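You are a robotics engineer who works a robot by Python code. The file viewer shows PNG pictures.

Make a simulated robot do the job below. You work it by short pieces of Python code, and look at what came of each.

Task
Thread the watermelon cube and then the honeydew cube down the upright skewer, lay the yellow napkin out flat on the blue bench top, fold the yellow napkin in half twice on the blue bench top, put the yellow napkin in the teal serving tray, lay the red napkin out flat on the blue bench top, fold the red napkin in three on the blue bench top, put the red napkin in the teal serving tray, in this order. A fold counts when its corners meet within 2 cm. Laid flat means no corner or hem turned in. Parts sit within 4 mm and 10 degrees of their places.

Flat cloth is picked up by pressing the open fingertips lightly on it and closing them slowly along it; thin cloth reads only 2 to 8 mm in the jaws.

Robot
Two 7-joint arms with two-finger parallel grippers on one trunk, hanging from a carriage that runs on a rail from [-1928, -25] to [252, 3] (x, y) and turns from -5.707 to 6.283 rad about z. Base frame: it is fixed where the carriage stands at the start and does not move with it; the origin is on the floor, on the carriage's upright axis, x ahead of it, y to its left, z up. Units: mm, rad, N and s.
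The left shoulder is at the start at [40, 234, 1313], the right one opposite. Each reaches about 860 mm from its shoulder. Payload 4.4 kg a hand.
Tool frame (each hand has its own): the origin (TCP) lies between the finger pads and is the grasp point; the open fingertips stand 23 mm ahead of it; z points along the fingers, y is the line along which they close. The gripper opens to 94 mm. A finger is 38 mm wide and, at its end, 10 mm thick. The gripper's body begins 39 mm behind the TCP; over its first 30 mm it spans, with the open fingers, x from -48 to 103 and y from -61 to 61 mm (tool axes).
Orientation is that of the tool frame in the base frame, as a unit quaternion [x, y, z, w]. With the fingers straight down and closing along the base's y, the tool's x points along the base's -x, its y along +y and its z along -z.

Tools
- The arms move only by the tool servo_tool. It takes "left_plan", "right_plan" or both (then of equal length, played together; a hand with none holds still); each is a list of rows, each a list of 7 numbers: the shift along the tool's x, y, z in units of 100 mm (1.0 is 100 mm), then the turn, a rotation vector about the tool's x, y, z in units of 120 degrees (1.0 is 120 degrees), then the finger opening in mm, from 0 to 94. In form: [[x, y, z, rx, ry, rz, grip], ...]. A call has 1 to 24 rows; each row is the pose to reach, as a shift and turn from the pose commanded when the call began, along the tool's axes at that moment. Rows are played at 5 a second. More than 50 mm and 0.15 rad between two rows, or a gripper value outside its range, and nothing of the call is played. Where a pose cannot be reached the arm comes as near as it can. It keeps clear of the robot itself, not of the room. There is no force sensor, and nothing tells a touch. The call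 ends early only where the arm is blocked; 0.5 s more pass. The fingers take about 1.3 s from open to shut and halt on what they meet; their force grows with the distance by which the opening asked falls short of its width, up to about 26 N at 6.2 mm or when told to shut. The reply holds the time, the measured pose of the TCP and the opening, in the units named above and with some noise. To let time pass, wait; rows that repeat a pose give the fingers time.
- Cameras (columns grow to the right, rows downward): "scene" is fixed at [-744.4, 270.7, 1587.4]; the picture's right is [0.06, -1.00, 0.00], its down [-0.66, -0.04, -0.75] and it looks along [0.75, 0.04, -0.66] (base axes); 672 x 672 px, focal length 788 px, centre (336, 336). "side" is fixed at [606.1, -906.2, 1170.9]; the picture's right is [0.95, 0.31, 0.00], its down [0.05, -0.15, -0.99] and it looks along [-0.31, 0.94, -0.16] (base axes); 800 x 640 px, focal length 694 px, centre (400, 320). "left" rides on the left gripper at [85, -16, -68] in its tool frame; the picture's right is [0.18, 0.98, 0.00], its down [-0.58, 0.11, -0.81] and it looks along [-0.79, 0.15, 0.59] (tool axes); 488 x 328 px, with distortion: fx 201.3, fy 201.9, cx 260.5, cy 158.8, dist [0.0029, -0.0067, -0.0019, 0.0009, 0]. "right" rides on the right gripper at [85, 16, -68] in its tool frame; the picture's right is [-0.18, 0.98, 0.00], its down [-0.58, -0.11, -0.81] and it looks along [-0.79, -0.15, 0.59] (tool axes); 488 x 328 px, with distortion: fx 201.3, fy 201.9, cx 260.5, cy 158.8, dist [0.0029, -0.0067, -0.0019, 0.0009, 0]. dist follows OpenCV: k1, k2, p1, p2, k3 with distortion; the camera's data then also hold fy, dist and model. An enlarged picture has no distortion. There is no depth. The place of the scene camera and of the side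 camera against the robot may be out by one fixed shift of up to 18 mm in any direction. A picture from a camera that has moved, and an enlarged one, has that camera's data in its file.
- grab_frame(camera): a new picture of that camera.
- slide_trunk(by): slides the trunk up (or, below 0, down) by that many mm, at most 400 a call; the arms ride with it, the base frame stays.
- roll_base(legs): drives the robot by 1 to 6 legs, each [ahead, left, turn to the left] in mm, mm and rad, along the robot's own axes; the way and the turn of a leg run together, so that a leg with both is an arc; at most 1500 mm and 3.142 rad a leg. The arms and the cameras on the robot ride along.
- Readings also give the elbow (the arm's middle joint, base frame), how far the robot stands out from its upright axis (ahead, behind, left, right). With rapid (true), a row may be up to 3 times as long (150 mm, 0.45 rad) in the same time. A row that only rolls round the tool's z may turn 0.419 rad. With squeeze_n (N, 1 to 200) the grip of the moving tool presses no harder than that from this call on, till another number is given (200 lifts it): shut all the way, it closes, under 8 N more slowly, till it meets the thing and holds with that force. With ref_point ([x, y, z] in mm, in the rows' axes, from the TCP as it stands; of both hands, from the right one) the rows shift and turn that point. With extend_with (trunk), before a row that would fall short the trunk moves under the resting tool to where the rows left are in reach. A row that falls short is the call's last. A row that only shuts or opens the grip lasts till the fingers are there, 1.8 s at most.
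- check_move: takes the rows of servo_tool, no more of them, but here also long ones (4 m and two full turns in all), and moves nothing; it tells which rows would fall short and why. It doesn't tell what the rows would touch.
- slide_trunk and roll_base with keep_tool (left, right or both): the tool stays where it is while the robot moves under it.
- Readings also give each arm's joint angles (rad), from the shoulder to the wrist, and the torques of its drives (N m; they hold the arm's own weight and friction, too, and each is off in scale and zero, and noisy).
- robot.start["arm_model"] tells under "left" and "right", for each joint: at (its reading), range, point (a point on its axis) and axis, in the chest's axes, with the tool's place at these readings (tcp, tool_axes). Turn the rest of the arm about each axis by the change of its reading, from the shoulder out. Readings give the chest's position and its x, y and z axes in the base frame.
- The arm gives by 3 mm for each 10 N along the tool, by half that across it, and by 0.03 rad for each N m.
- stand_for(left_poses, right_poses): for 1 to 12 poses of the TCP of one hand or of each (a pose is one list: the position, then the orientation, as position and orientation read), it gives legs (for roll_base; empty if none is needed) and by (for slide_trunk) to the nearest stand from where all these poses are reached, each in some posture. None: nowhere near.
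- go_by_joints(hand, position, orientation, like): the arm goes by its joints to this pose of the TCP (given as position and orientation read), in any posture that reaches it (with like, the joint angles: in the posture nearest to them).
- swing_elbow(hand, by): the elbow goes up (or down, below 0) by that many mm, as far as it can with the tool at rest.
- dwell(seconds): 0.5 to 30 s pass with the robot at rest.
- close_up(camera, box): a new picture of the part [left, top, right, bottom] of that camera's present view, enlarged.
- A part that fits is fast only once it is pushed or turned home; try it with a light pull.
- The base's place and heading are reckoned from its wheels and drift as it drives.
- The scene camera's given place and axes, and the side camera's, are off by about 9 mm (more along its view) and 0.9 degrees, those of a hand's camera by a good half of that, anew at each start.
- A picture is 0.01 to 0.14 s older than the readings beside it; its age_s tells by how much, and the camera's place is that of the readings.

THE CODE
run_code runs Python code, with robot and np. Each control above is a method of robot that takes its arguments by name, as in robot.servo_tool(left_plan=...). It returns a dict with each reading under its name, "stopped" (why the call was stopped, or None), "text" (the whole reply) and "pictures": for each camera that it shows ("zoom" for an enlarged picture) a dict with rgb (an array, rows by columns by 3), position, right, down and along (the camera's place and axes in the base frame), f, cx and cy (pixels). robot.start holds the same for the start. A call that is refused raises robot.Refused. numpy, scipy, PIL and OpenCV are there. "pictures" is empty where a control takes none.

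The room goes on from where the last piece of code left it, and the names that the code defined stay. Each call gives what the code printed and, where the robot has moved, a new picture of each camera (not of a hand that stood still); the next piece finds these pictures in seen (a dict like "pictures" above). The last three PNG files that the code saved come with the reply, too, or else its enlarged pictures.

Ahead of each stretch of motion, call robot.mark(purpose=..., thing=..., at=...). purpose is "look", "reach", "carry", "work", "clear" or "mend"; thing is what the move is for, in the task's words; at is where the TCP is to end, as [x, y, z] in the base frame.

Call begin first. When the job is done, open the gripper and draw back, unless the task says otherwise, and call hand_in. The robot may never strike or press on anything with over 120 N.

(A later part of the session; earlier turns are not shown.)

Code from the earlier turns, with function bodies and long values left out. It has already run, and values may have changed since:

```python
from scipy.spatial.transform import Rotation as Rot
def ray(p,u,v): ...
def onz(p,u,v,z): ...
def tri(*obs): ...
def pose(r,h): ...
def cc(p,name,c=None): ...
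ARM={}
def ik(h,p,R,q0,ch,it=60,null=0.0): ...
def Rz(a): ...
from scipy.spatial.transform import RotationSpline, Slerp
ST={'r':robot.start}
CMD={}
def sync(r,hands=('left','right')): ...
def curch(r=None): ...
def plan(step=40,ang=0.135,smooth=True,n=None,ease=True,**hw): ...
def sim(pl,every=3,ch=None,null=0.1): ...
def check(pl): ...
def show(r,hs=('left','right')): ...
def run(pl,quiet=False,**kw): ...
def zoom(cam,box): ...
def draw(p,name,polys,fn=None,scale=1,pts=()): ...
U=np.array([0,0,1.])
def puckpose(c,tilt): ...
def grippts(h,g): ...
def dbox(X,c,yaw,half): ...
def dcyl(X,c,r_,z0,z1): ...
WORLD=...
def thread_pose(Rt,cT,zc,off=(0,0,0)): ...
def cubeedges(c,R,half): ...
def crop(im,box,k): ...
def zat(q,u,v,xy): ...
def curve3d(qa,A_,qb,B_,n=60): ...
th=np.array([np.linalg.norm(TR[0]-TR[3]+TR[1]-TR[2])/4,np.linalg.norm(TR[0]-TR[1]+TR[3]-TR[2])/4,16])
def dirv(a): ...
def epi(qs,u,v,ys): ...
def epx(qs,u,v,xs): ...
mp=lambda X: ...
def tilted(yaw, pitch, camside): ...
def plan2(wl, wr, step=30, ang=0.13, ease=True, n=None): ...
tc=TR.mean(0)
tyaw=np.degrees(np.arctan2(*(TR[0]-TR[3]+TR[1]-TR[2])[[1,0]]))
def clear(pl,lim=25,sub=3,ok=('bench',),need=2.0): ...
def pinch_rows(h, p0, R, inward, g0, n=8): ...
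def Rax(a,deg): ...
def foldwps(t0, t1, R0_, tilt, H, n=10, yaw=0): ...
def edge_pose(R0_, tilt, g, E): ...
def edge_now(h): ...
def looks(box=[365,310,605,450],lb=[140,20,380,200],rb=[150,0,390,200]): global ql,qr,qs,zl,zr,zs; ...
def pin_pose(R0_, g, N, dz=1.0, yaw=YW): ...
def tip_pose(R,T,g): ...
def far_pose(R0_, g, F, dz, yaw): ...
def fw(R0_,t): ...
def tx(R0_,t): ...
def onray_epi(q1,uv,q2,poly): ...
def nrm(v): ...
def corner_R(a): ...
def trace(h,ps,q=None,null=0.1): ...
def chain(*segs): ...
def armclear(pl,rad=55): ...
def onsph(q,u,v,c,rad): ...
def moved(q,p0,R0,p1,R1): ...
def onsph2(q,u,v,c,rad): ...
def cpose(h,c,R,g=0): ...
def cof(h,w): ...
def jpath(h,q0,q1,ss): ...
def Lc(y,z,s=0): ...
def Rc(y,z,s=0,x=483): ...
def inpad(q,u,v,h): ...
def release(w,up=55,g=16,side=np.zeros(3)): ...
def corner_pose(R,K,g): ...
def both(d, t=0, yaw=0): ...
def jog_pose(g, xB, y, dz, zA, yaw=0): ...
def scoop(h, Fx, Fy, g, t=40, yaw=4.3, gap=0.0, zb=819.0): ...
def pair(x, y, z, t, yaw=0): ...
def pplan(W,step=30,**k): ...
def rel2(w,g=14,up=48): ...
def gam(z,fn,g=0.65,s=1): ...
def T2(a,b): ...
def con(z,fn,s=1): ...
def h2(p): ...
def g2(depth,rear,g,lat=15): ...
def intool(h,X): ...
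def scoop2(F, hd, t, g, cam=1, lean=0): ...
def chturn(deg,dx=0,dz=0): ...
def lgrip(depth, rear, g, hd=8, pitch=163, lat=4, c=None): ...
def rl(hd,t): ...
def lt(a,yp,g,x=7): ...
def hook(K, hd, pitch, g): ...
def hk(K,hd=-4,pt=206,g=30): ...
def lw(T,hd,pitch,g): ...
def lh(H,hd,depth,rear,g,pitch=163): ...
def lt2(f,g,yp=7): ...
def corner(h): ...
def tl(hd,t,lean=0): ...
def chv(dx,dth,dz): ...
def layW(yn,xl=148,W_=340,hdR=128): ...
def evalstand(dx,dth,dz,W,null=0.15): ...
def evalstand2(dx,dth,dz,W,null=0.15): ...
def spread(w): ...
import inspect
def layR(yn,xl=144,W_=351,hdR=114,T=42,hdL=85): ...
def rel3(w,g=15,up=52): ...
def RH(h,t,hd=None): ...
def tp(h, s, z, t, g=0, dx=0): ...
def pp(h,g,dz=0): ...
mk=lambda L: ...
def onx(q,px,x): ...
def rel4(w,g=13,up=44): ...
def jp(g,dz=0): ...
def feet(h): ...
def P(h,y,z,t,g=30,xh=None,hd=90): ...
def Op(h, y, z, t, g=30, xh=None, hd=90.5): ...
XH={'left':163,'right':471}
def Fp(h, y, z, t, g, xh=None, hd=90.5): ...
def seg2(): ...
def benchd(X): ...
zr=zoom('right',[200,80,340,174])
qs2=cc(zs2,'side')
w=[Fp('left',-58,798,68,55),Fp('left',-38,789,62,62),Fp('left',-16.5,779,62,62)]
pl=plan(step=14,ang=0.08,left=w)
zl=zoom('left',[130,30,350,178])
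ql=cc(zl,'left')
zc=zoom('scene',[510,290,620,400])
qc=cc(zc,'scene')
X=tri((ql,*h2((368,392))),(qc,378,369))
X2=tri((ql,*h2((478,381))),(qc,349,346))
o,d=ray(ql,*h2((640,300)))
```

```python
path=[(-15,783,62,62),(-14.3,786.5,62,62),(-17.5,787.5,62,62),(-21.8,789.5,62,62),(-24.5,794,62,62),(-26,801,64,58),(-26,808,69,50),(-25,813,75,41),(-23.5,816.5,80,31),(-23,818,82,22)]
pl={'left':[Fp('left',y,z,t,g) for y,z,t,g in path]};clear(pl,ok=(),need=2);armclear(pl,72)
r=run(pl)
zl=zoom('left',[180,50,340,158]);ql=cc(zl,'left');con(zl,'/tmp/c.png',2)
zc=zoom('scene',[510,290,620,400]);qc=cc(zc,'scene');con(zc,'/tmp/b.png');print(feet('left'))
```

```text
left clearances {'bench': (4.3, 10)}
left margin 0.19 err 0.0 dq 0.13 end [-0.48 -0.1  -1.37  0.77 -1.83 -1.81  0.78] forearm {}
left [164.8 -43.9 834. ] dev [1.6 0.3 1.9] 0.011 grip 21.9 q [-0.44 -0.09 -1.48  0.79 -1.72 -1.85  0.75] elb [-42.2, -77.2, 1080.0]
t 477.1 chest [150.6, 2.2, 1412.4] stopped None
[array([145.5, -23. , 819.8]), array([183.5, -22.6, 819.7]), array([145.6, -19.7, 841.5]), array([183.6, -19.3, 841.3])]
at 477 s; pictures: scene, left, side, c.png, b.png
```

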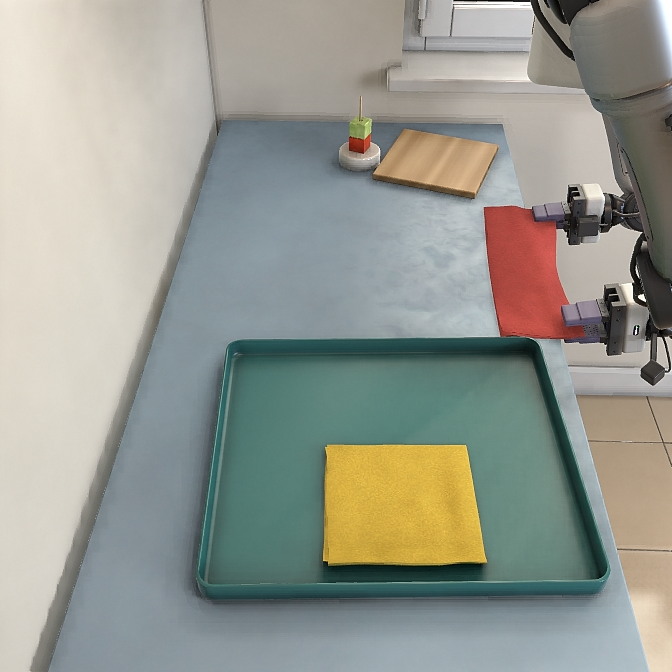

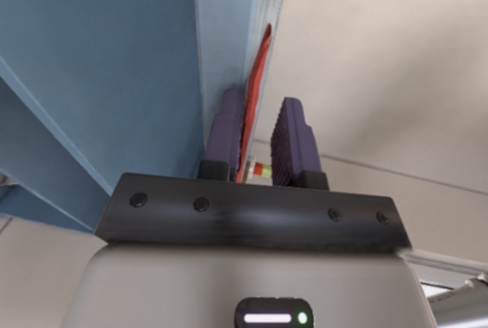

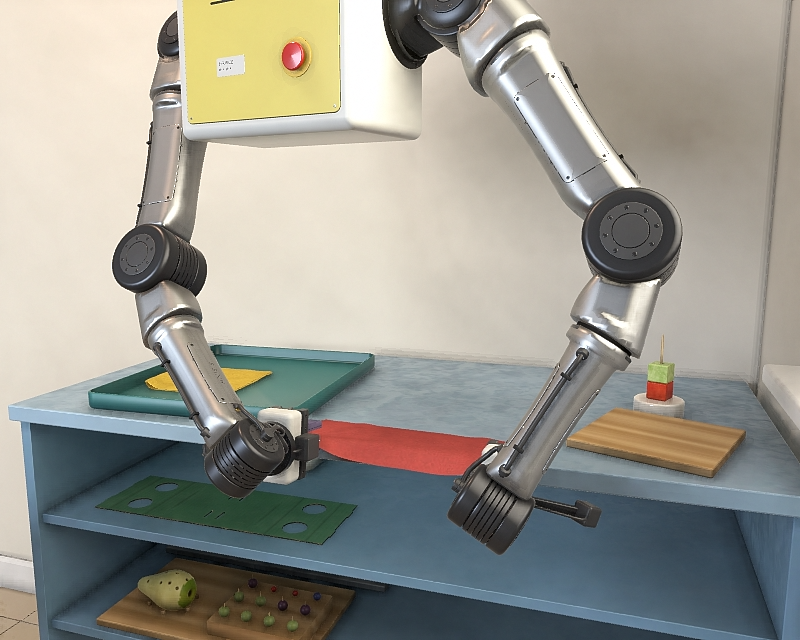

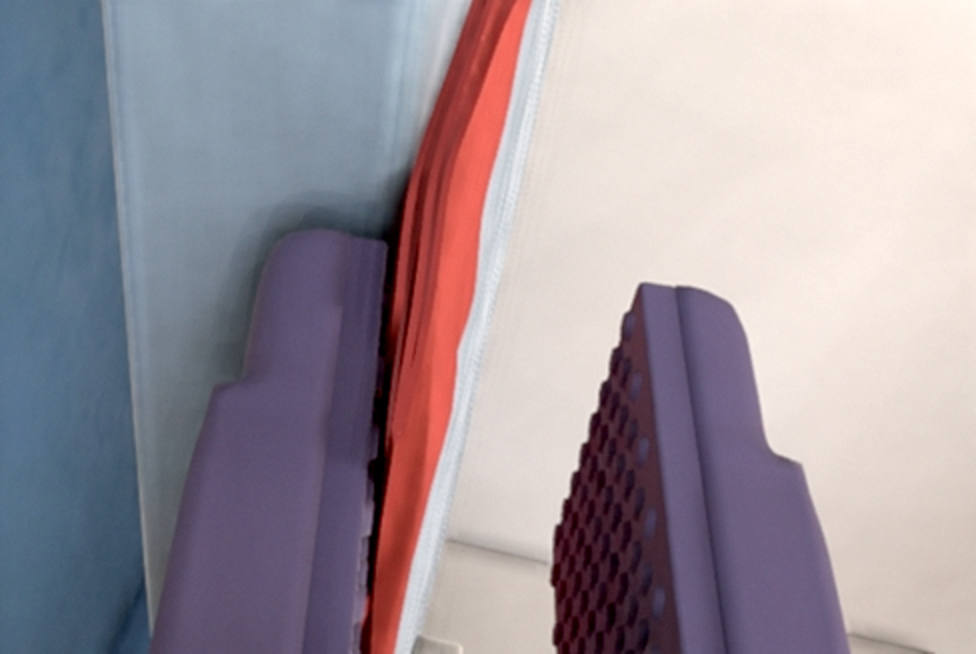

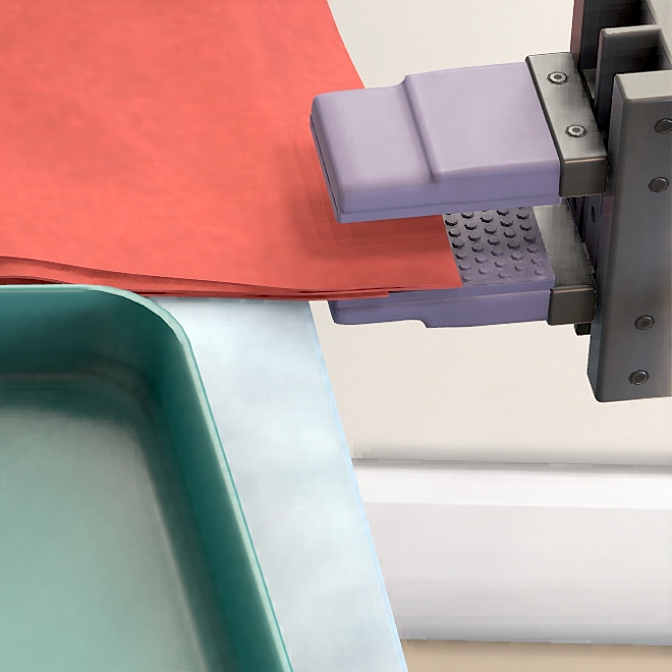

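```python
pl={'left':[(*Fp('left',-23,818,82,g)[:2],gc) for g,gc in((21,15),(16,10),(11,4),(6,0),(3,0),(3,0))]}
r=run(pl)
zc=zoom('scene',[470,180,650,360]);qc=cc(zc,'scene');con(zc,'/tmp/b.png');print(feet('left'),feet('right'),r['left_grip_width'],r['right_grip_width'])
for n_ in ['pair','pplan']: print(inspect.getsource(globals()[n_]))
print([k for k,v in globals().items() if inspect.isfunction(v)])
```

```text
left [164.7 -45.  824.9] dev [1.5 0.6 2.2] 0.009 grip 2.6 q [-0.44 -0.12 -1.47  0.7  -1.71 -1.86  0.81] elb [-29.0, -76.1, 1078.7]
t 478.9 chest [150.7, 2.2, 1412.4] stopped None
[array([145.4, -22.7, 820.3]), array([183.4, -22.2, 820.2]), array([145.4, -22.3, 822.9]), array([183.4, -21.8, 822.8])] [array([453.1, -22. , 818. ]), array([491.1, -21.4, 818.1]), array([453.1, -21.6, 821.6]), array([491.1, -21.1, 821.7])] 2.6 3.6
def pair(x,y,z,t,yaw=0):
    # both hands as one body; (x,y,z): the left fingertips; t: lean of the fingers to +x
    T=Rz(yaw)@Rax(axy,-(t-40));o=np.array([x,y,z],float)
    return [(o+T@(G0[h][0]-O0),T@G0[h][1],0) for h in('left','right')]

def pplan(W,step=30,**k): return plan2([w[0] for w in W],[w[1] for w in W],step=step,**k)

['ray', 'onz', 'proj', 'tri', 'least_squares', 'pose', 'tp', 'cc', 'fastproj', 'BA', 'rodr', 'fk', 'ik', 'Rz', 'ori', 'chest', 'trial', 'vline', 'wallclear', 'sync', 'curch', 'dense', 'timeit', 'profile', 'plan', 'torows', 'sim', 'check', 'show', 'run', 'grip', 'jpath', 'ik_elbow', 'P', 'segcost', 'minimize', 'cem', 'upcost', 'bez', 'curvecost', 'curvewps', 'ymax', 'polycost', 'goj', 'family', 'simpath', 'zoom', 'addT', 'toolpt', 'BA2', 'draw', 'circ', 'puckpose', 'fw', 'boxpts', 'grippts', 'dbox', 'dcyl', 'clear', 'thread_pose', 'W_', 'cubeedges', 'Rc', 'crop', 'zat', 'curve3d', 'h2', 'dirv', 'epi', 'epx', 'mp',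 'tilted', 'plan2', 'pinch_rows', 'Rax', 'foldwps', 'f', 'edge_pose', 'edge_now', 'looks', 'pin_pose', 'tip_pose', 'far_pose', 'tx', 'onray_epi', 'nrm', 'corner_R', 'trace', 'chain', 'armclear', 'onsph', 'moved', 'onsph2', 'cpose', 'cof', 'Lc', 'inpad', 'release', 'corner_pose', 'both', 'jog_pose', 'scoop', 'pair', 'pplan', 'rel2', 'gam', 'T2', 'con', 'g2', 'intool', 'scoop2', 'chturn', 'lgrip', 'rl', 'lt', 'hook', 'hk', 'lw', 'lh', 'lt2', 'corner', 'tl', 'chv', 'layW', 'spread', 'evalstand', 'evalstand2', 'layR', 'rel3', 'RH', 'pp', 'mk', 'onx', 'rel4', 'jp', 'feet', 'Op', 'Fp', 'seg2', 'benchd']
at 479 s; pictures: scene, left, side, b.png
```

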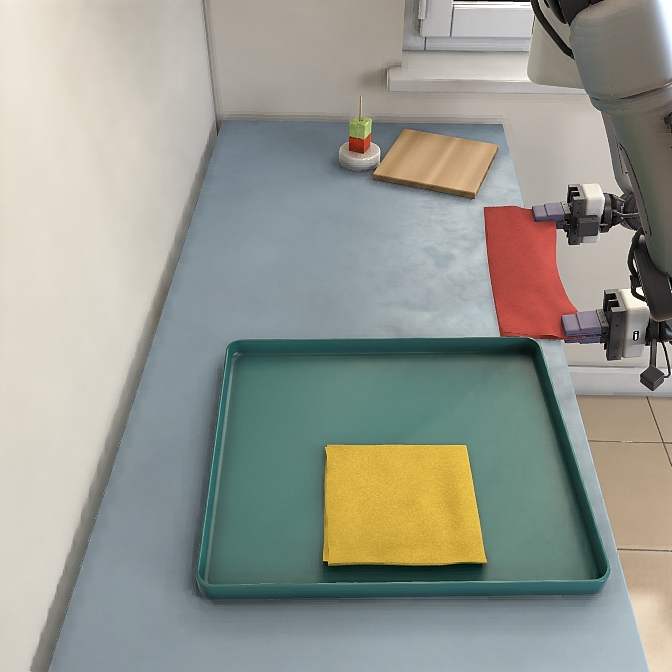

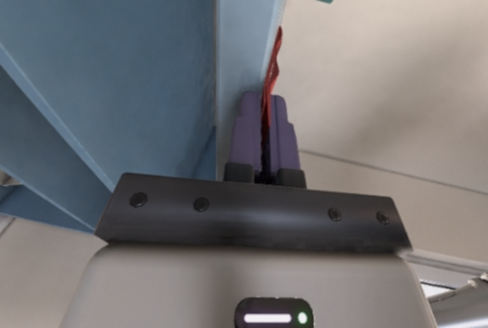

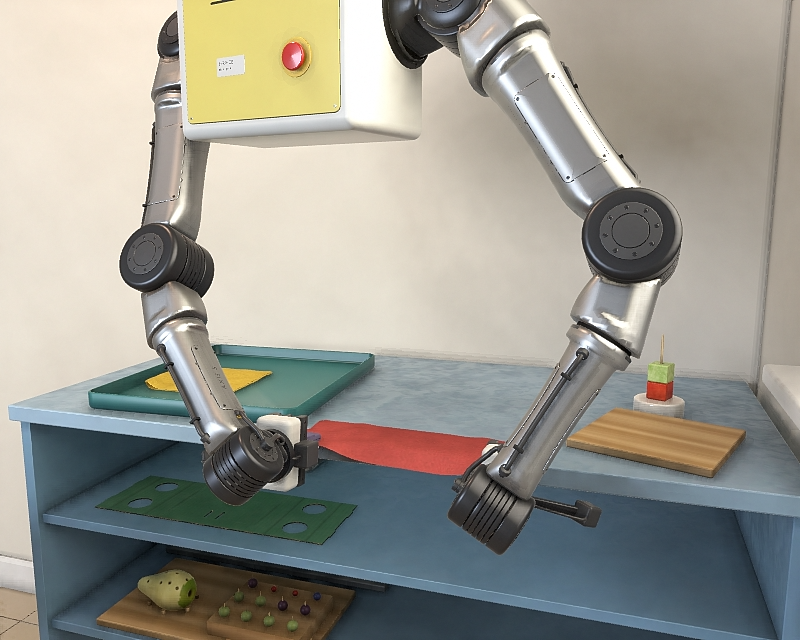

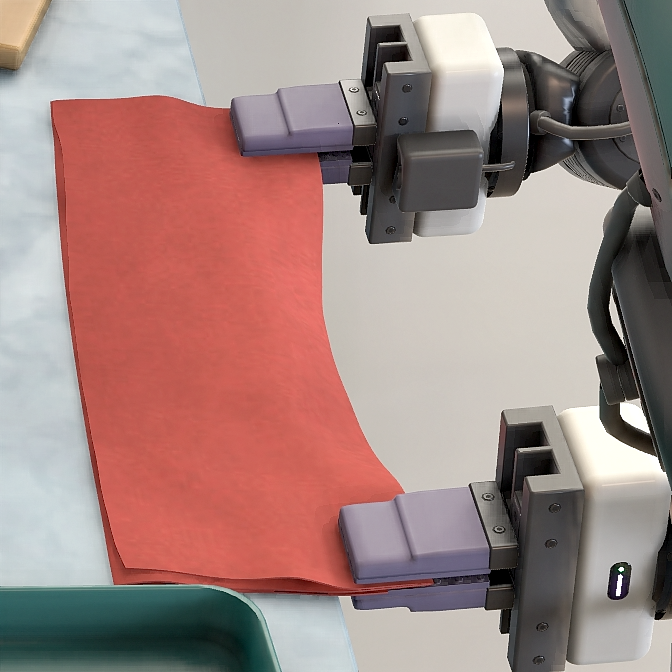

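```python
zc=zoom('scene',[190,320,620,610]);qc=cc(zc,'scene');gam(zc,'/tmp/b.png',1);print(zc['rgb'].shape)
```

```text
(672, 672, 3)
at 479 s; pictures: b.png
```

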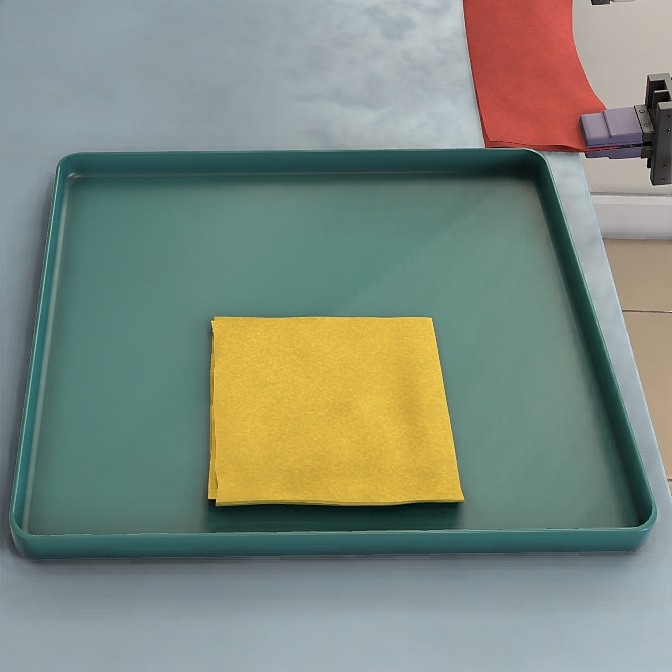

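```python
print('rim right',onz(qc,90,152.5,850),onz(qc,510,149.5,850),'foot right',onz(qc,90,177,823),onz(qc,510,175,823))
print('foot far',onz(qc,68,200,823),onz(qc,31,500,823),'rim far',onz(qc,54,200,850),onz(qc,13,500,850),'rim near',onz(qc,562,200,850),onz(qc,651,490,850))
print('yellow',onz(qc,214,317,827),onz(qc,432,318,827),onz(qc,464,500,829),onz(qc,208,498,826))
print(tc,tyaw,th)
S_=155.5
def PR(x,y,z,t,hd,S=S_,g=0):
    # both hands as one body; (x,y,z): midpoint of the fingertips
    l=Rz(hd)@np.array([0,1.,0]);out=[]
    for h,s in(('left',1),('right',-1)):
        R=RH(h,t,hd);out.append((np.array([x,y,z])+s*S*l-23*R[:,2],R,g))
    return out
cp,cR=curch();B0=np.array([151.2,-0.4,0]);TH0=np.degrees(1.368)
def chat(xb,th,z):
    Rr=Rz(th-TH0);b=np.array([xb,-0.4+(xb-151.2)*.0128,0]);c=b+Rr@(cp-B0);c[2]=z;return c,Rr@cR
def back(w,xb,th):
    # a pose after the roll -> the same pose before it
    Rr=Rz(TH0-th);b=np.array([xb,-0.4+(xb-151.2)*.0128,0]);return B0+Rr@(w[0]-b),Rr@w[1],w[2]
HD=3.9;uu=Rz(HD)@np.array([1.,0,0]);CW=np.array([90,247,0.])
def lay(u,z,t): c=CW+u*uu;return PR(c[0],c[1],z,t,HD)
LAY=[lay(-4,958,4),lay(-14,920,4),lay(-34,906,7),lay(-62,882,18),lay(-92,855,34),lay(-116,836,47)]
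def score(xb,th,z,verbose=False):
    W0=[back(w,xb,th) for w in LAY[0]];dz=z-cp[2]
    res=[]
    mid=PR(317,15,885,45,90.5)
    for i,h in enumerate(('left','right')):
        q=np.array(ST['r'][h+'_joint angles']);mm=9;ee=0;ey_=0;ex_=0;k=0
        A=[(CMD[h][0],CMD[h][1]),mid[i][:2],W0[i][:2]];seq=[]
        for a,b,n,za,zb in((A[0],A[1],5,0,0.4),(A[1],A[2],9,0.4,1)):
            sl=Slerp([0,1],Rot.from_matrix([a[1],b[1]]))
            seq+=[(a[0]*(1-s)+b[0]*s,sl(s).as_matrix(),(cp+U*dz*(za+(zb-za)*s),cR),0) for s in np.linspace(0,1,n+1)[1:]]
        seq+=[(w[i][0],w[i][1],chat(xb,th,z),1) for w in LAY]+[(LAY[-1][i][0]-45*LAY[-1][i][1][:,2]+U*8,LAY[-1][i][1],chat(xb,th,z),1)]
        for p,R,ch,ph in seq:
            q,e,mg,el=ik(h,p,R,q,ch,it=14,null=0.1);ee=max(ee,e);ey_=max(ey_,el[1]);ex_=max(ex_,el[0])
            if mg<mm: mm=mg;k=(int(np.argmin(np.minimum(q-ARM[h]['rg'][:,0],ARM[h]['rg'][:,1]-q)))+1,ph)
        res.append((round(float(mm),2),k,round(ee),round(ex_),round(ey_),np.round(q,1).tolist()))
    c=(W0[0][0]+W0[1][0])/2
    return c.round().tolist(),res
for th in(15,35,55):
  for xb in(-330,-230,-130):
    for z in(1412,1500):
        c,res=score(xb,th,z);print(th,xb,z,c,res[0][:5],res[1][:5])
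```

```text
rim right [ 86.5 434.  850. ] [108.5  55.9 850. ] foot right [ 83.2 435.6 823. ] [104.1  52.4 823. ]
foot far [ 52.  451.2 823. ] [-254.6  432.3  823. ] rim far [ 23.3 456.8 850. ] [-272.4  438.7  850. ] rim near [ 44.1  19.3 850. ] [-243.6    3.   850. ]
yellow [-82.4 312.6 827. ] [-75.1 137.3 827. ] [-243.8  127.9  829. ] [-248.9  307.3  826. ]
[-95.8 234.  835. ] 3.9882859780406035 [195.9 216.8  16. ]
15 -330 1412 [111.0, 484.0, 981.0] (0.26, (6, 0), 0, 0, 483) (0.23, (4, 0), 0, 710, 212)
15 -330 1500 [111.0, 484.0, 981.0] (0.27, (6, 0), 0, 0, 465) (0.41, (4, 0), 0, 697, 197)
15 -230 1412 [67.0, 394.0, 981.0] (0.21, (4, 0), 0, 0, 521) (0.19, (6, 0), 0, 710, 156)
15 -230 1500 [67.0, 394.0, 981.0] (0.27, (6, 0), 0, 0, 508) (0.4, (4, 0), 0, 697, 139)
15 -130 1412 [23.0, 304.0, 981.0] (0.14, (1, 1), 0, 0, 561) (0.06, (6, 0), 0, 710, 80)
15 -130 1500 [23.0, 304.0, 981.0] (0.27, (6, 0), 0, 0, 544) (0.33, (6, 0), 0, 697, 71)
35 -330 1412 [279.0, 468.0, 981.0] (0.26, (6, 0), 0, 0, 393) (0.15, (6, 1), 0, 712, 137)
35 -330 1500 [279.0, 468.0, 981.0] (0.27, (6, 0), 0, 0, 382) (0.4, (6, 1), 0, 698, 129)
35 -230 1412 [207.0, 399.0, 981.0] (0.26, (6, 0), 0, 0, 425) (0.04, (6, 1), 0, 710, 105)
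35 -230 1500 [207.0, 399.0, 981.0] (0.27, (6, 0), 0, 0, 420) (0.31, (6, 1), 0, 697, 89)
35 -130 1412 [135.0, 329.0, 981.0] (0.25, (4, 0), 0, 0, 457) (0.04, (6, 1), 0, 710, 51)
35 -130 1500 [135.0, 329.0, 981.0] (0.27, (6, 0), 0, 0, 452) (0.28, (6, 1), 0, 697, 39)
55 -330 1412 [431.0, 396.0, 981.0] (0.16, (2, 0), 0, 92, 332) (0.0, (6, 1), 0, 725, 31)
55 -330 1500 [431.0, 396.0, 981.0] (0.01, (2, 0), 37, 148, 325) (0.24, (6, 1), 0, 707, 36)
55 -230 1412 [340.0, 356.0, 981.0] (0.26, (6, 0), 0, 0, 347) (0.0, (6, 1), 20, 711, 27)
55 -230 1500 [340.0, 356.0, 981.0] (0.27, (6, 0), 0, 0, 342) (0.15, (6, 1), 0, 697, 19)
55 -130 1412 [249.0, 315.0, 981.0] (0.26, (6, 0), 0, 0, 365) (0.0, (6, 1), 7, 710, 1)
55 -130 1500 [249.0, 315.0, 981.0] (0.27, (6, 0), 0, 0, 363) (0.13, (6, 1), 0, 697, 0)
at 479 s; pictures: none, as the robot has not moved
```

```python
W=[PR(316.6,-21,833,79,90.3,154.3),PR(316.6,-10,855,63,90.3,155),PR(316.6,10,874,48,90.3),PR(316.6,28,886,35,90.3)]
pl=pplan(W,step=14,ang=0.1);clear(pl,ok=());armclear(pl,72);check(pl);print(len(pl['left']))
robot.mark(purpose='carry',thing='red napkin (to the teal serving tray)',at=LAY[-1][0][0].tolist())
r=run(pl)
looks([280,350,600,480],[180,10,380,144],[150,10,350,144]);con(zl,'/tmp/b.png',2);con(zr,'/tmp/c.png',2)
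```

```text
Traceback (most recent call last):
  File "code319", line 2, in <module>
    pl=pplan(W,step=14,ang=0.1);clear(pl,ok=());armclear(pl,72);check(pl);print(len(pl['left']))
                                ~~~~~^^^^^^^^^^
  File "code83", line 11, in clear
    d=f(X).min()
      ~^^^
  File "code59", line 6, in <lambda>
    WORLD['tray']=lambda X:np.maximum(dbox(X,tc,tyaw,th),-dbox(X,tc+[0,0,54],tyaw,th+[-8,-8,50]))
                                                                                  ~~^~~~~~~~~~~
TypeError: unsupported operand type(s) for +: 'int' and 'list'
at 479 s; pictures: none, as the robot has not moved
```

```python
TRH=np.array([195.9,216.8,16.]);TRC=np.array([-95.8,234,835.])
WORLD['tray']=lambda X:np.maximum(dbox(X,TRC,3.988,TRH),-dbox(X,TRC+[0,0,54],3.988,TRH+[-8,-8,50]))
clear(pl,ok=());armclear(pl,72);check(pl);print(len(pl['left']))
robot.mark(purpose='carry',thing='red napkin (to the teal serving tray)',at=LAY[-1][0][0].tolist())
r=run(pl)
looks([280,350,600,480],[180,10,380,144],[150,10,350,144]);con(zl,'/tmp/b.png',2);con(zr,'/tmp/c.png',2)
```

```text
left clearances {'bench': (4.5, 1)}
right clearances {'bench': (4.3, 1)}
left margin 0.18 err 0.0 dq 0.16 end [-0.61  0.2  -1.22  1.85 -1.13 -1.41 -0.03] forearm {}
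right margin 0.32 err 0.0 dq 0.14 end [-0.14  1.21 -1.57  2.15 -0.91 -1.01  0.32] forearm {}
every row is in reach
11
left [161.   14.9 904.5] dev [-0.2  0.9 -0.3] 0.006 grip 2.6 q [-0.54  0.22 -1.3   1.85 -1.07 -1.49  0.  ] elb [-159.6, -79.8, 1087.3]
right [473.3  14.3 905.3] dev [ 1.1 -1.3  0.5] 0.007 grip 3.2 q [ 0.03  1.22 -1.77  2.15 -0.92 -1.06  0.38] elb [722.5, -76.4, 1253.7]
t 482.3 chest [150.6, 2.3, 1412.4] stopped None
at 482 s; pictures: scene, right, left, side, a.png, b.png, c.png
```

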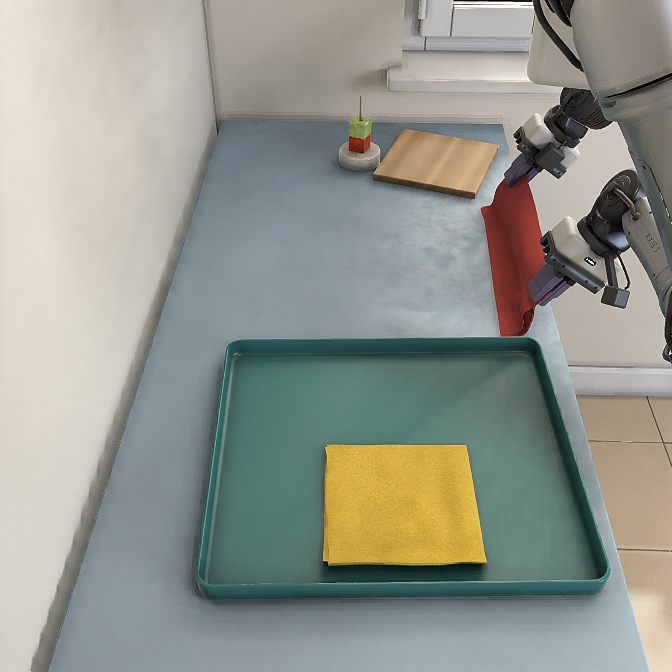

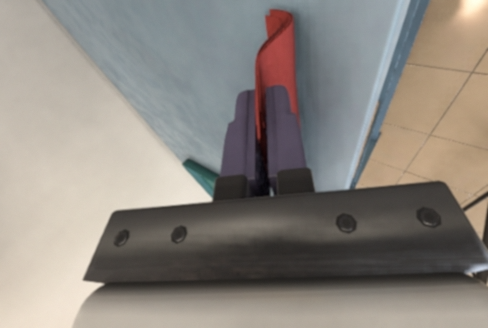

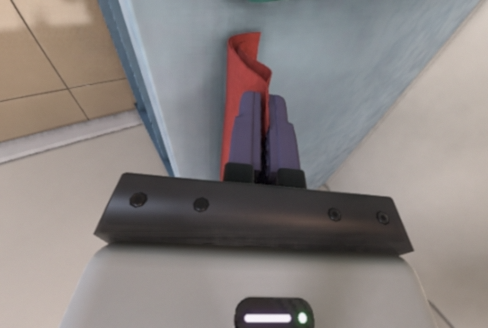

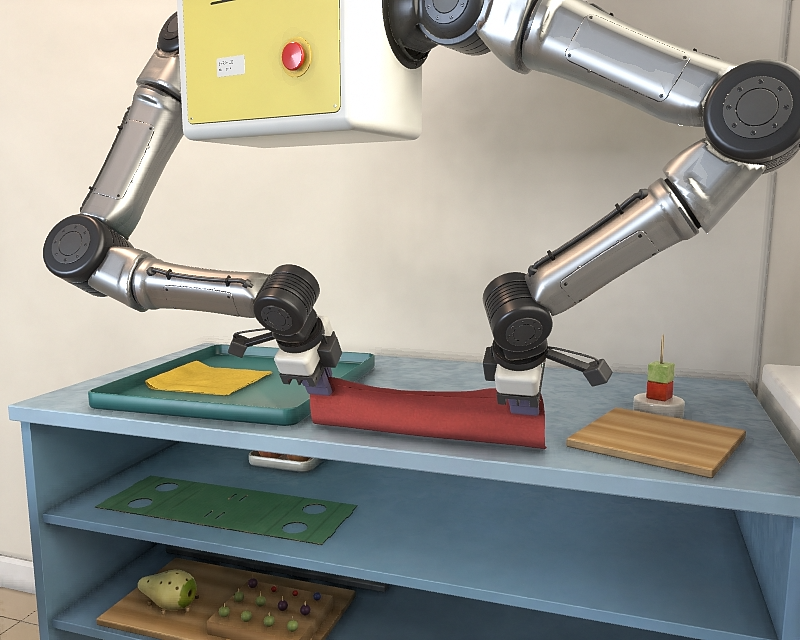

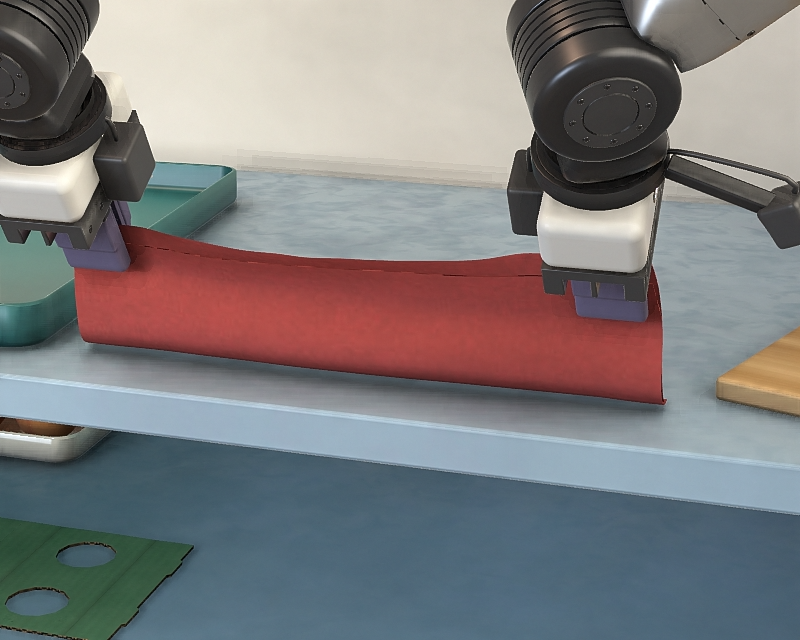

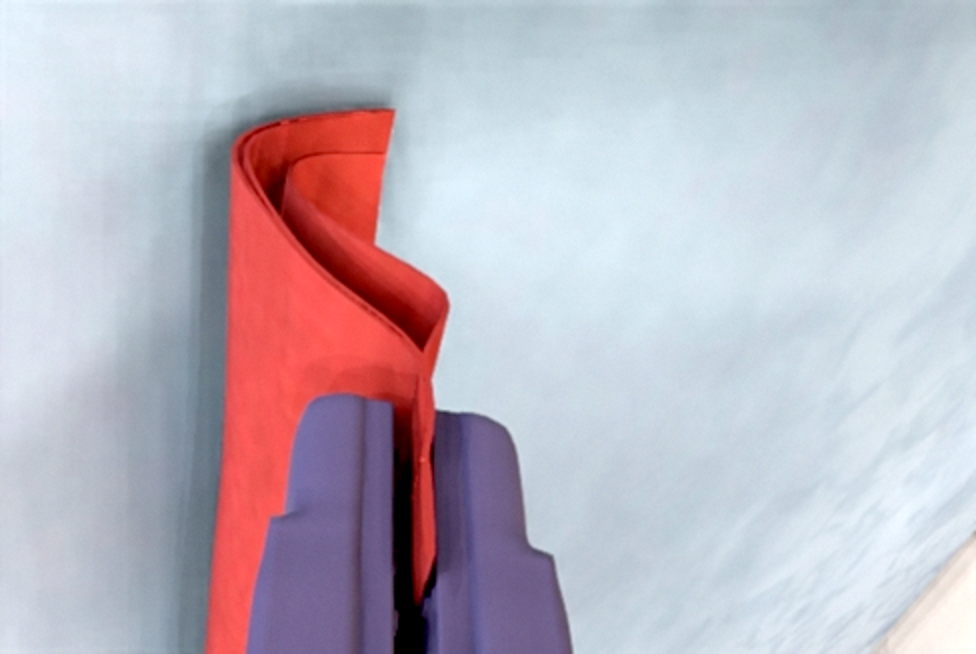

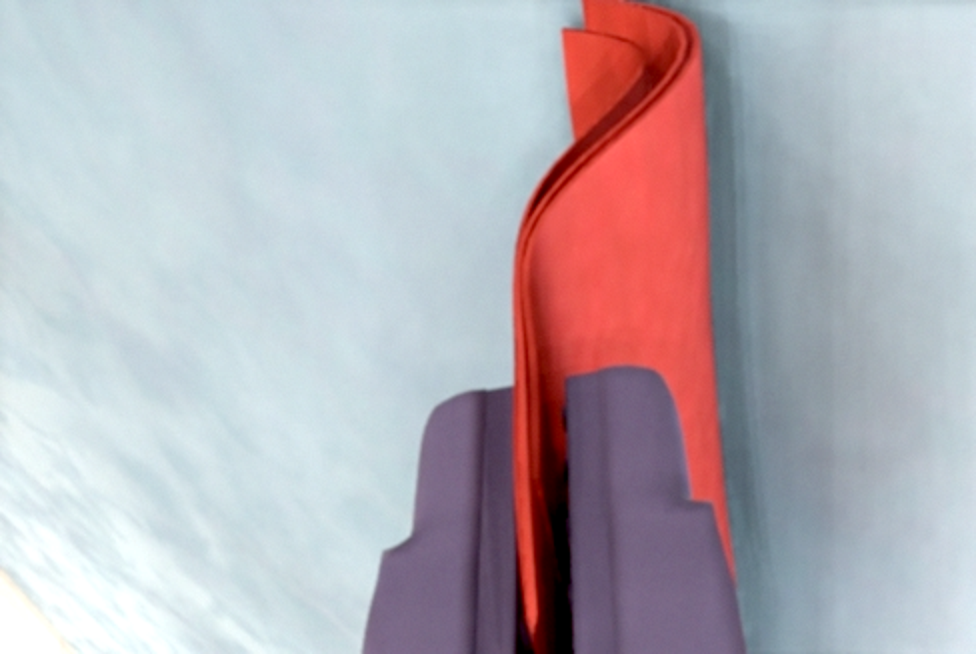

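```python
r=robot.slide_trunk(by=88);sync(r);show(r,['left','right'])
looks([280,300,600,480],[180,10,380,144],[150,0,350,134]);con(zl,'/tmp/b.png',2);con(zr,'/tmp/c.png',2)
cp,cR=curch()
XB,THB=-150,32
W0=[back(w,XB,THB) for w in LAY[0]];c0=(W0[0][0]+W0[1][0])/2+23*W0[0][1][:,2];hd0=HD+TH0-THB;print(c0,hd0,W0[0][0],W0[1][0])
c1=np.array([316.6,28,974])
W=[PR(*(c1*(1-s)+c0*s),35*(1-s)**1.5+4*s,90.3*(1-s)+hd0*s) for s in(.17,.34,.5,.67,.84,1)]
pl=pplan(W,step=26,ang=0.09);clear(pl,lim=90,ok=());armclear(pl,72);sim(pl,5);check(pl)
```

```text
left [162.2  15.6 993.1] dev [0. 0. 0.] 0.0 grip 2.6 q [-0.53  0.22 -1.31  1.85 -1.06 -1.49  0.  ] elb [-158.2, -81.7, 1176.6]
right [474.4  14.9 994.4] dev [0. 0. 0.] 0.0 grip 3.2 q [ 0.06  1.21 -1.81  2.14 -0.92 -1.07  0.39] elb [722.4, -73.0, 1339.6]
t 484.4 chest [149.5, 2.1, 1501.2] stopped None
[132.3 343.6 958. ] 50.280626373896624 [ 11.7 441.7 980.9] [250.9 243.  980.9]
left clearances {}
right clearances {}
left margin 0.37 err 0.0 dq 0.12 end [ 0.34  0.67 -0.94  1.73  0.65 -1.35 -1.24] forearm {}
right margin 0.27 err 0.0 dq 0.12 end [ 0.3   0.42 -1.31  1.92  0.33 -1.61  0.23] forearm {}
left 20 rows
  4 [118.6 116.3 991.2] e0.0 m0.42 [-0.4   0.39 -1.14  2.09 -0.61 -1.43 -0.34] [-211.9  -10.5 1166.8]
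  9 [ 77.2 229.7 988.4] e0.0 m0.38 [-0.16  0.54 -0.97  2.14 -0.05 -1.44 -0.63] [-246.    88.5 1168.1]
  14 [ 40.3 344.5 984.6] e0.0 m0.54 [ 0.12  0.64 -0.91  1.97  0.4  -1.41 -0.93] [-261.   184.7 1190.9]
  19 [ 11.7 441.7 980.9] e0.0 m0.66 [ 0.34  0.67 -0.94  1.73  0.65 -1.35 -1.24] [-256.5  250.5 1216.6]
right 20 rows
  4 [425.6  67.8 991.1] e0.0 m0.27 [ 0.1   1.07 -1.64  2.24 -0.43 -1.19  0.15] [ 697.6  -52.2 1294.6]
  9 [370.5 126.3 988.4] e0.0 m0.29 [ 0.16  0.86 -1.49  2.22 -0.03 -1.39  0.08] [ 654.   -13.9 1236.8]
  14 [309.  188.  984.6] e0.0 m0.42 [ 0.23  0.62 -1.36  2.09  0.22 -1.54  0.13] [ 592.4   33.1 1188.9]
  19 [250.9 243.  980.9] e0.0 m0.40 [ 0.3   0.42 -1.31  1.92  0.33 -1.61  0.23] [ 530.8   79.4 1164.7]
every row is in reach
at 486 s; pictures: scene, right, left, side, a.png, b.png, c.png
```

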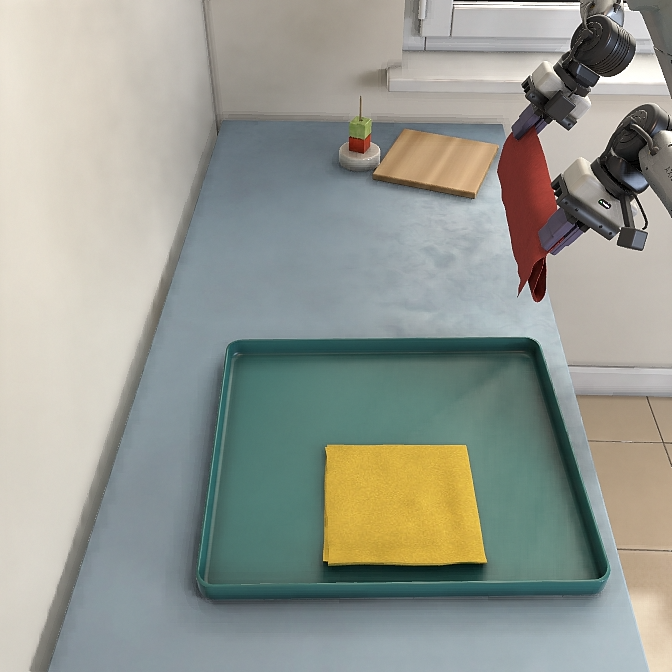

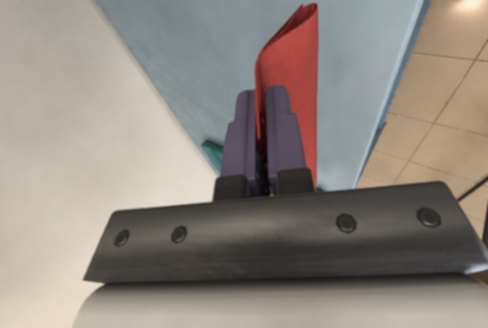

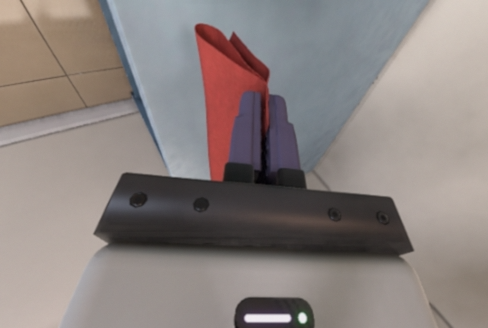

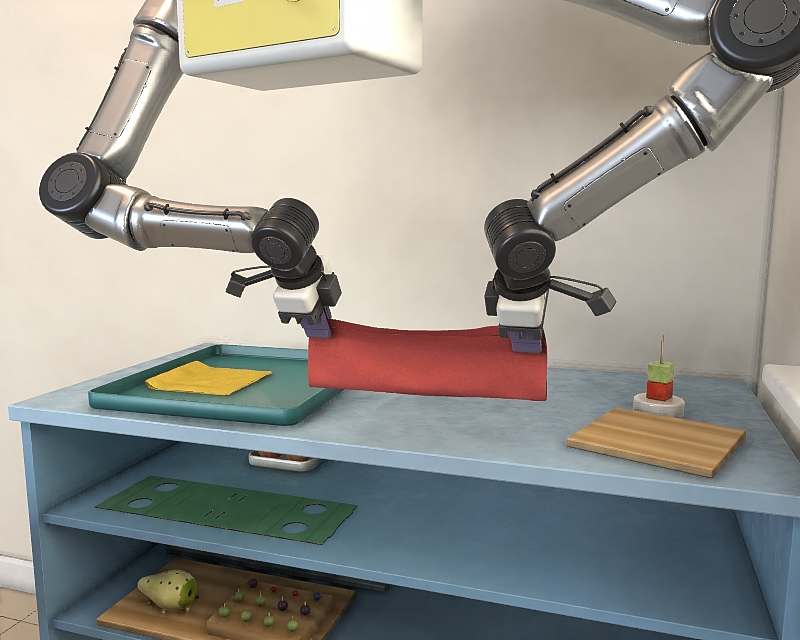

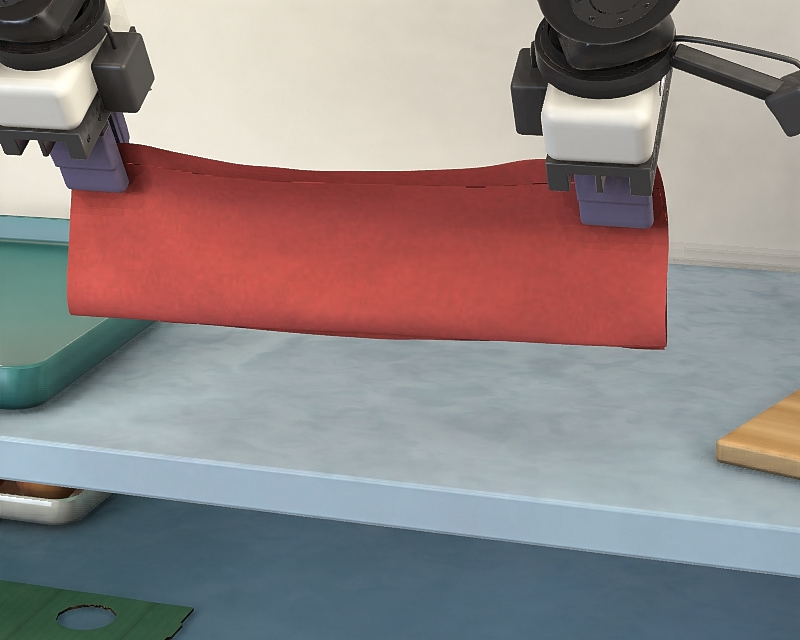

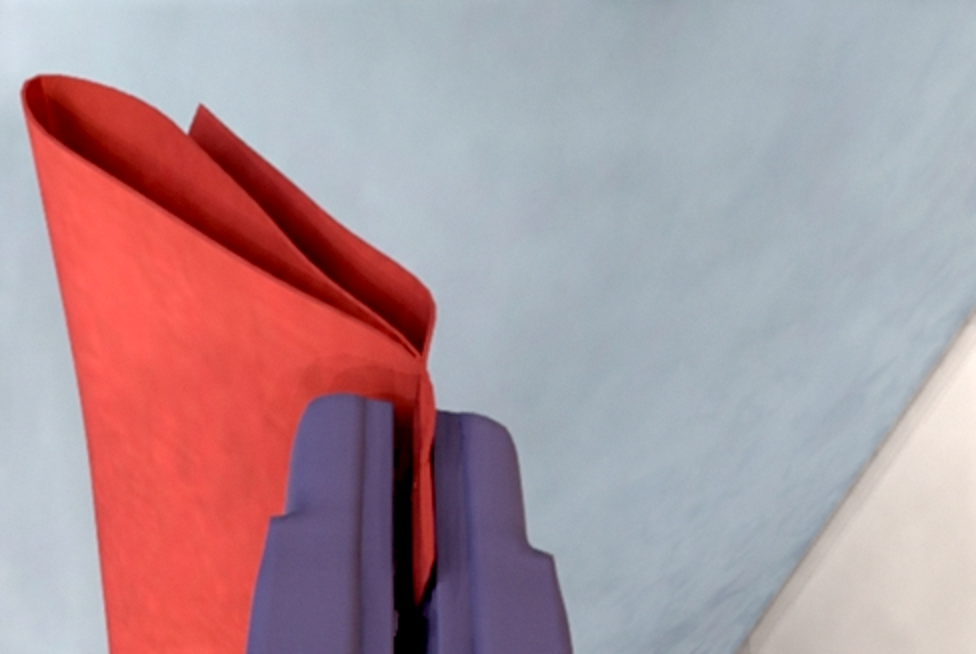

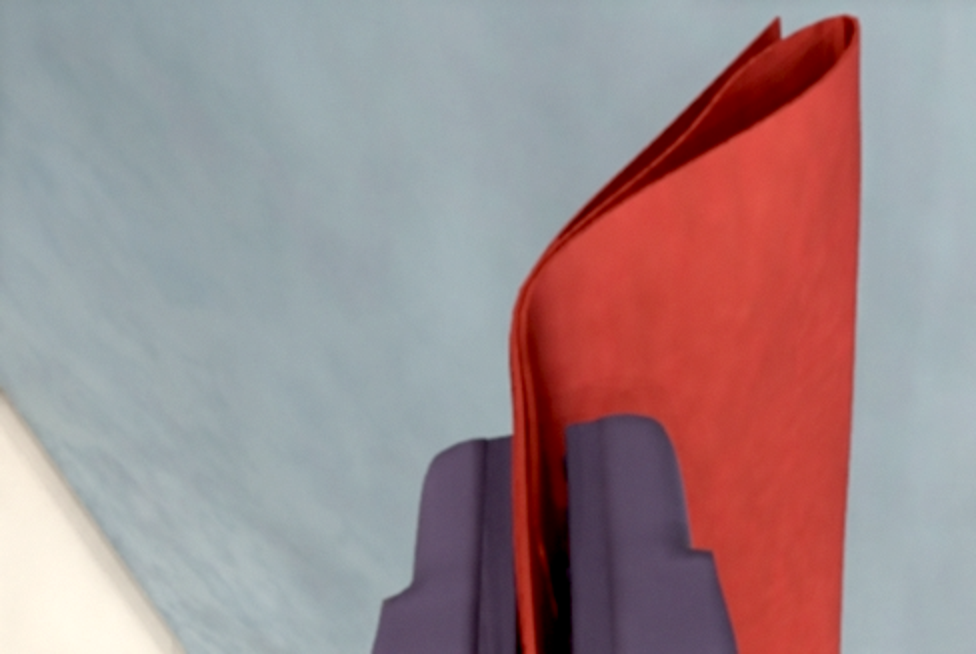

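```python
LAY[0]=lay(-8,964,4)
W0=[back(w,XB,THB) for w in LAY[0]];c0=(W0[0][0]+W0[1][0])/2+23*W0[0][1][:,2]
W=[PR(*(c1*(1-s)+c0*s),35*(1-s)**1.5+4*s,90.3*(1-s)+hd0*s) for s in(.17,.34,.5,.67,.84,1)]
pl=pplan(W,step=28,ang=0.1);clear(pl,lim=90,ok=())
robot.mark(purpose='carry',thing='red napkin (to the teal serving tray)',at=LAY[-1][0][0].tolist())
r=run(pl)
th0=r['robot x, y, heading'][2];turn=np.radians(THB)-th0;D=XB-r['robot x, y, heading'][0]
chord=Rz(-np.degrees(th0))@np.array([D,D*0.0128,0]);leg=Rz(-np.degrees(turn)/2)@chord*(turn/2)/np.sin(turn/2)
print(leg,turn)
r=robot.roll_base(legs=[[float(leg[0]),float(leg[1]),float(turn)]]);sync(r);print(r['text'])
```

```text
left clearances {}
right clearances {}
left [ 10.8 437.7 989.8] dev [ 1.7 -1.   2.9] 0.007 grip 2.6 q [ 0.31  0.68 -0.89  1.78  0.64 -1.38 -1.24] elb [-260.1, 244.2, 1215.9]
right [249.6 239.6 985.6] dev [ 1.3 -0.3 -1.3] 0.004 grip 3.2 q [ 0.36  0.43 -1.38  1.94  0.37 -1.6   0.31] elb [538.2, 97.4, 1172.3]
t 489.9 chest [149.5, 2.1, 1500.8] stopped None
[-180.   251.9    0. ] -0.8094946393618146
time_s: 492.6
left_position: [62.4, 401.7, 990.0]
left_orientation: [0.676, 0.736, 0.03, 0.025]
left_grip_width: 2.6
left_joint angles: [0.309, 0.677, -0.894, 1.775, 0.635, -1.382, -1.241]
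left_joint torques: [8.76, 5.34, 7.14, 7.65, -0.13, 0.23, 0.1]
left_elbow: [-268.3, 458.3, 1211.8]
right_position: [90.1, 93.7, 985.4]
right_orientation: [0.735, -0.677, 0.022, -0.028]
right_grip_width: 3.0
right_joint angles: [0.361, 0.429, -1.384, 1.937, 0.365, -1.599, 0.307]
right_joint torques: [9.06, -0.7, 3.95, 6.88, -0.03, -0.11, -0.03]
right_elbow: [186.5, -215.2, 1172.7]
trunk travel left (down, up): [-638.0, 132.0]
robot x, y, heading: [-150.4, -3.9, 0.573]
stands out: [450.0, 94.0, 533.0, 429.0]
chest position: [-149.5, -2.6, 1500.1]
chest axes: [[0.8405, 0.5417, -0.0001], [-0.5417, 0.8405, -0.0001], [0.0001, 0.0001, 1.0]]
at 493 s; pictures: scene, right, left, side
```

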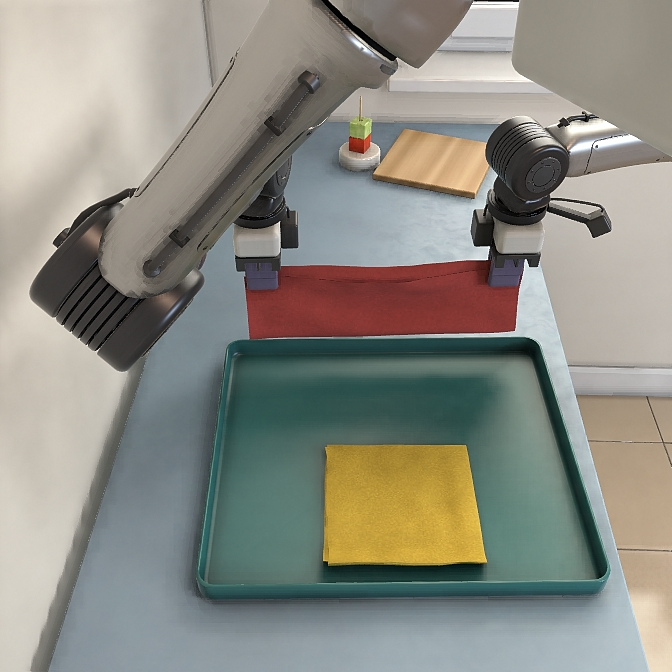

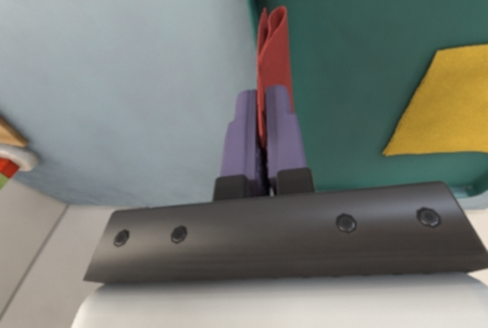

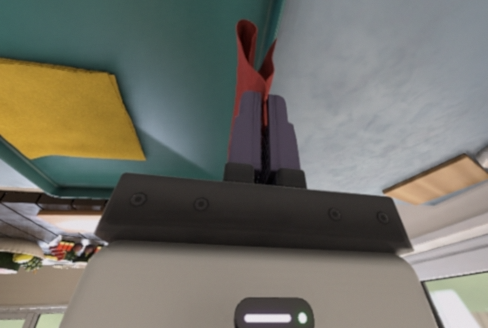

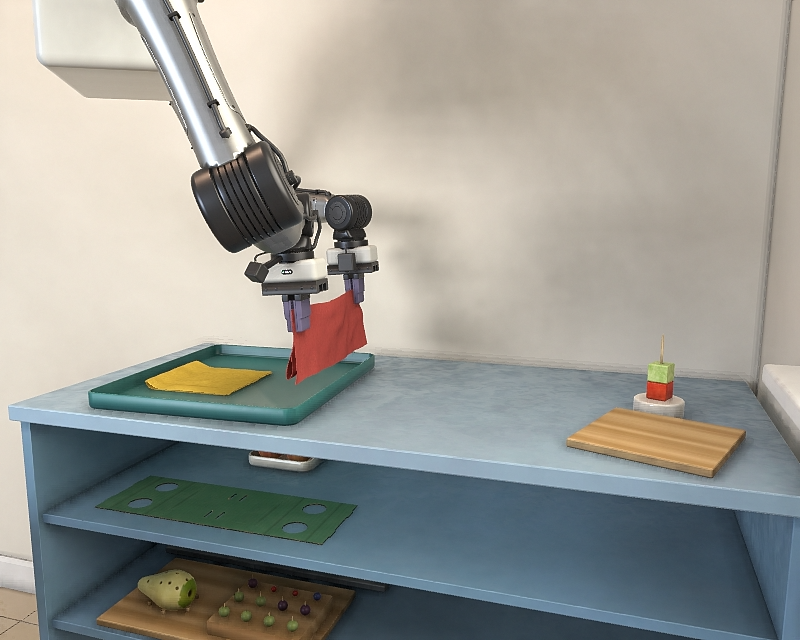

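```python
def fingerbox(h):
    p,R=pose(ST['r'],h);g=ST['r'][h+'_grip_width'];out=[]
    for k in(-1,1):
        c=[(-19,g/2),(19,g/2),(19,g/2+10),(-19,g/2+10),(-19,g/2)];out.append([p+R@np.array([a,k*b,23]) for a,b in c])
    return out
zc=zoom('scene',[230,150,550,470]);qc=cc(zc,'scene');draw(zc,'scene',fingerbox('left')+fingerbox('right'),'/tmp/a.png',scale=2)
zs=zoom('side',[265,280,395,400]);qs=cc(zs,'side');draw(zs,'side',fingerbox('left')+fingerbox('right'),'/tmp/b.png')
zl=zoom('left',[190,0,340,100]);ql=cc(zl,'left');zr=zoom('right',[200,0,350,100]);qr=cc(zr,'right')
im=np.vstack([zl['rgb'],zr['rgb']]);gam({'rgb':im},'/tmp/c.png',0.7,2)
```

```text
at 493 s; pictures: a.png, b.png, c.png
```

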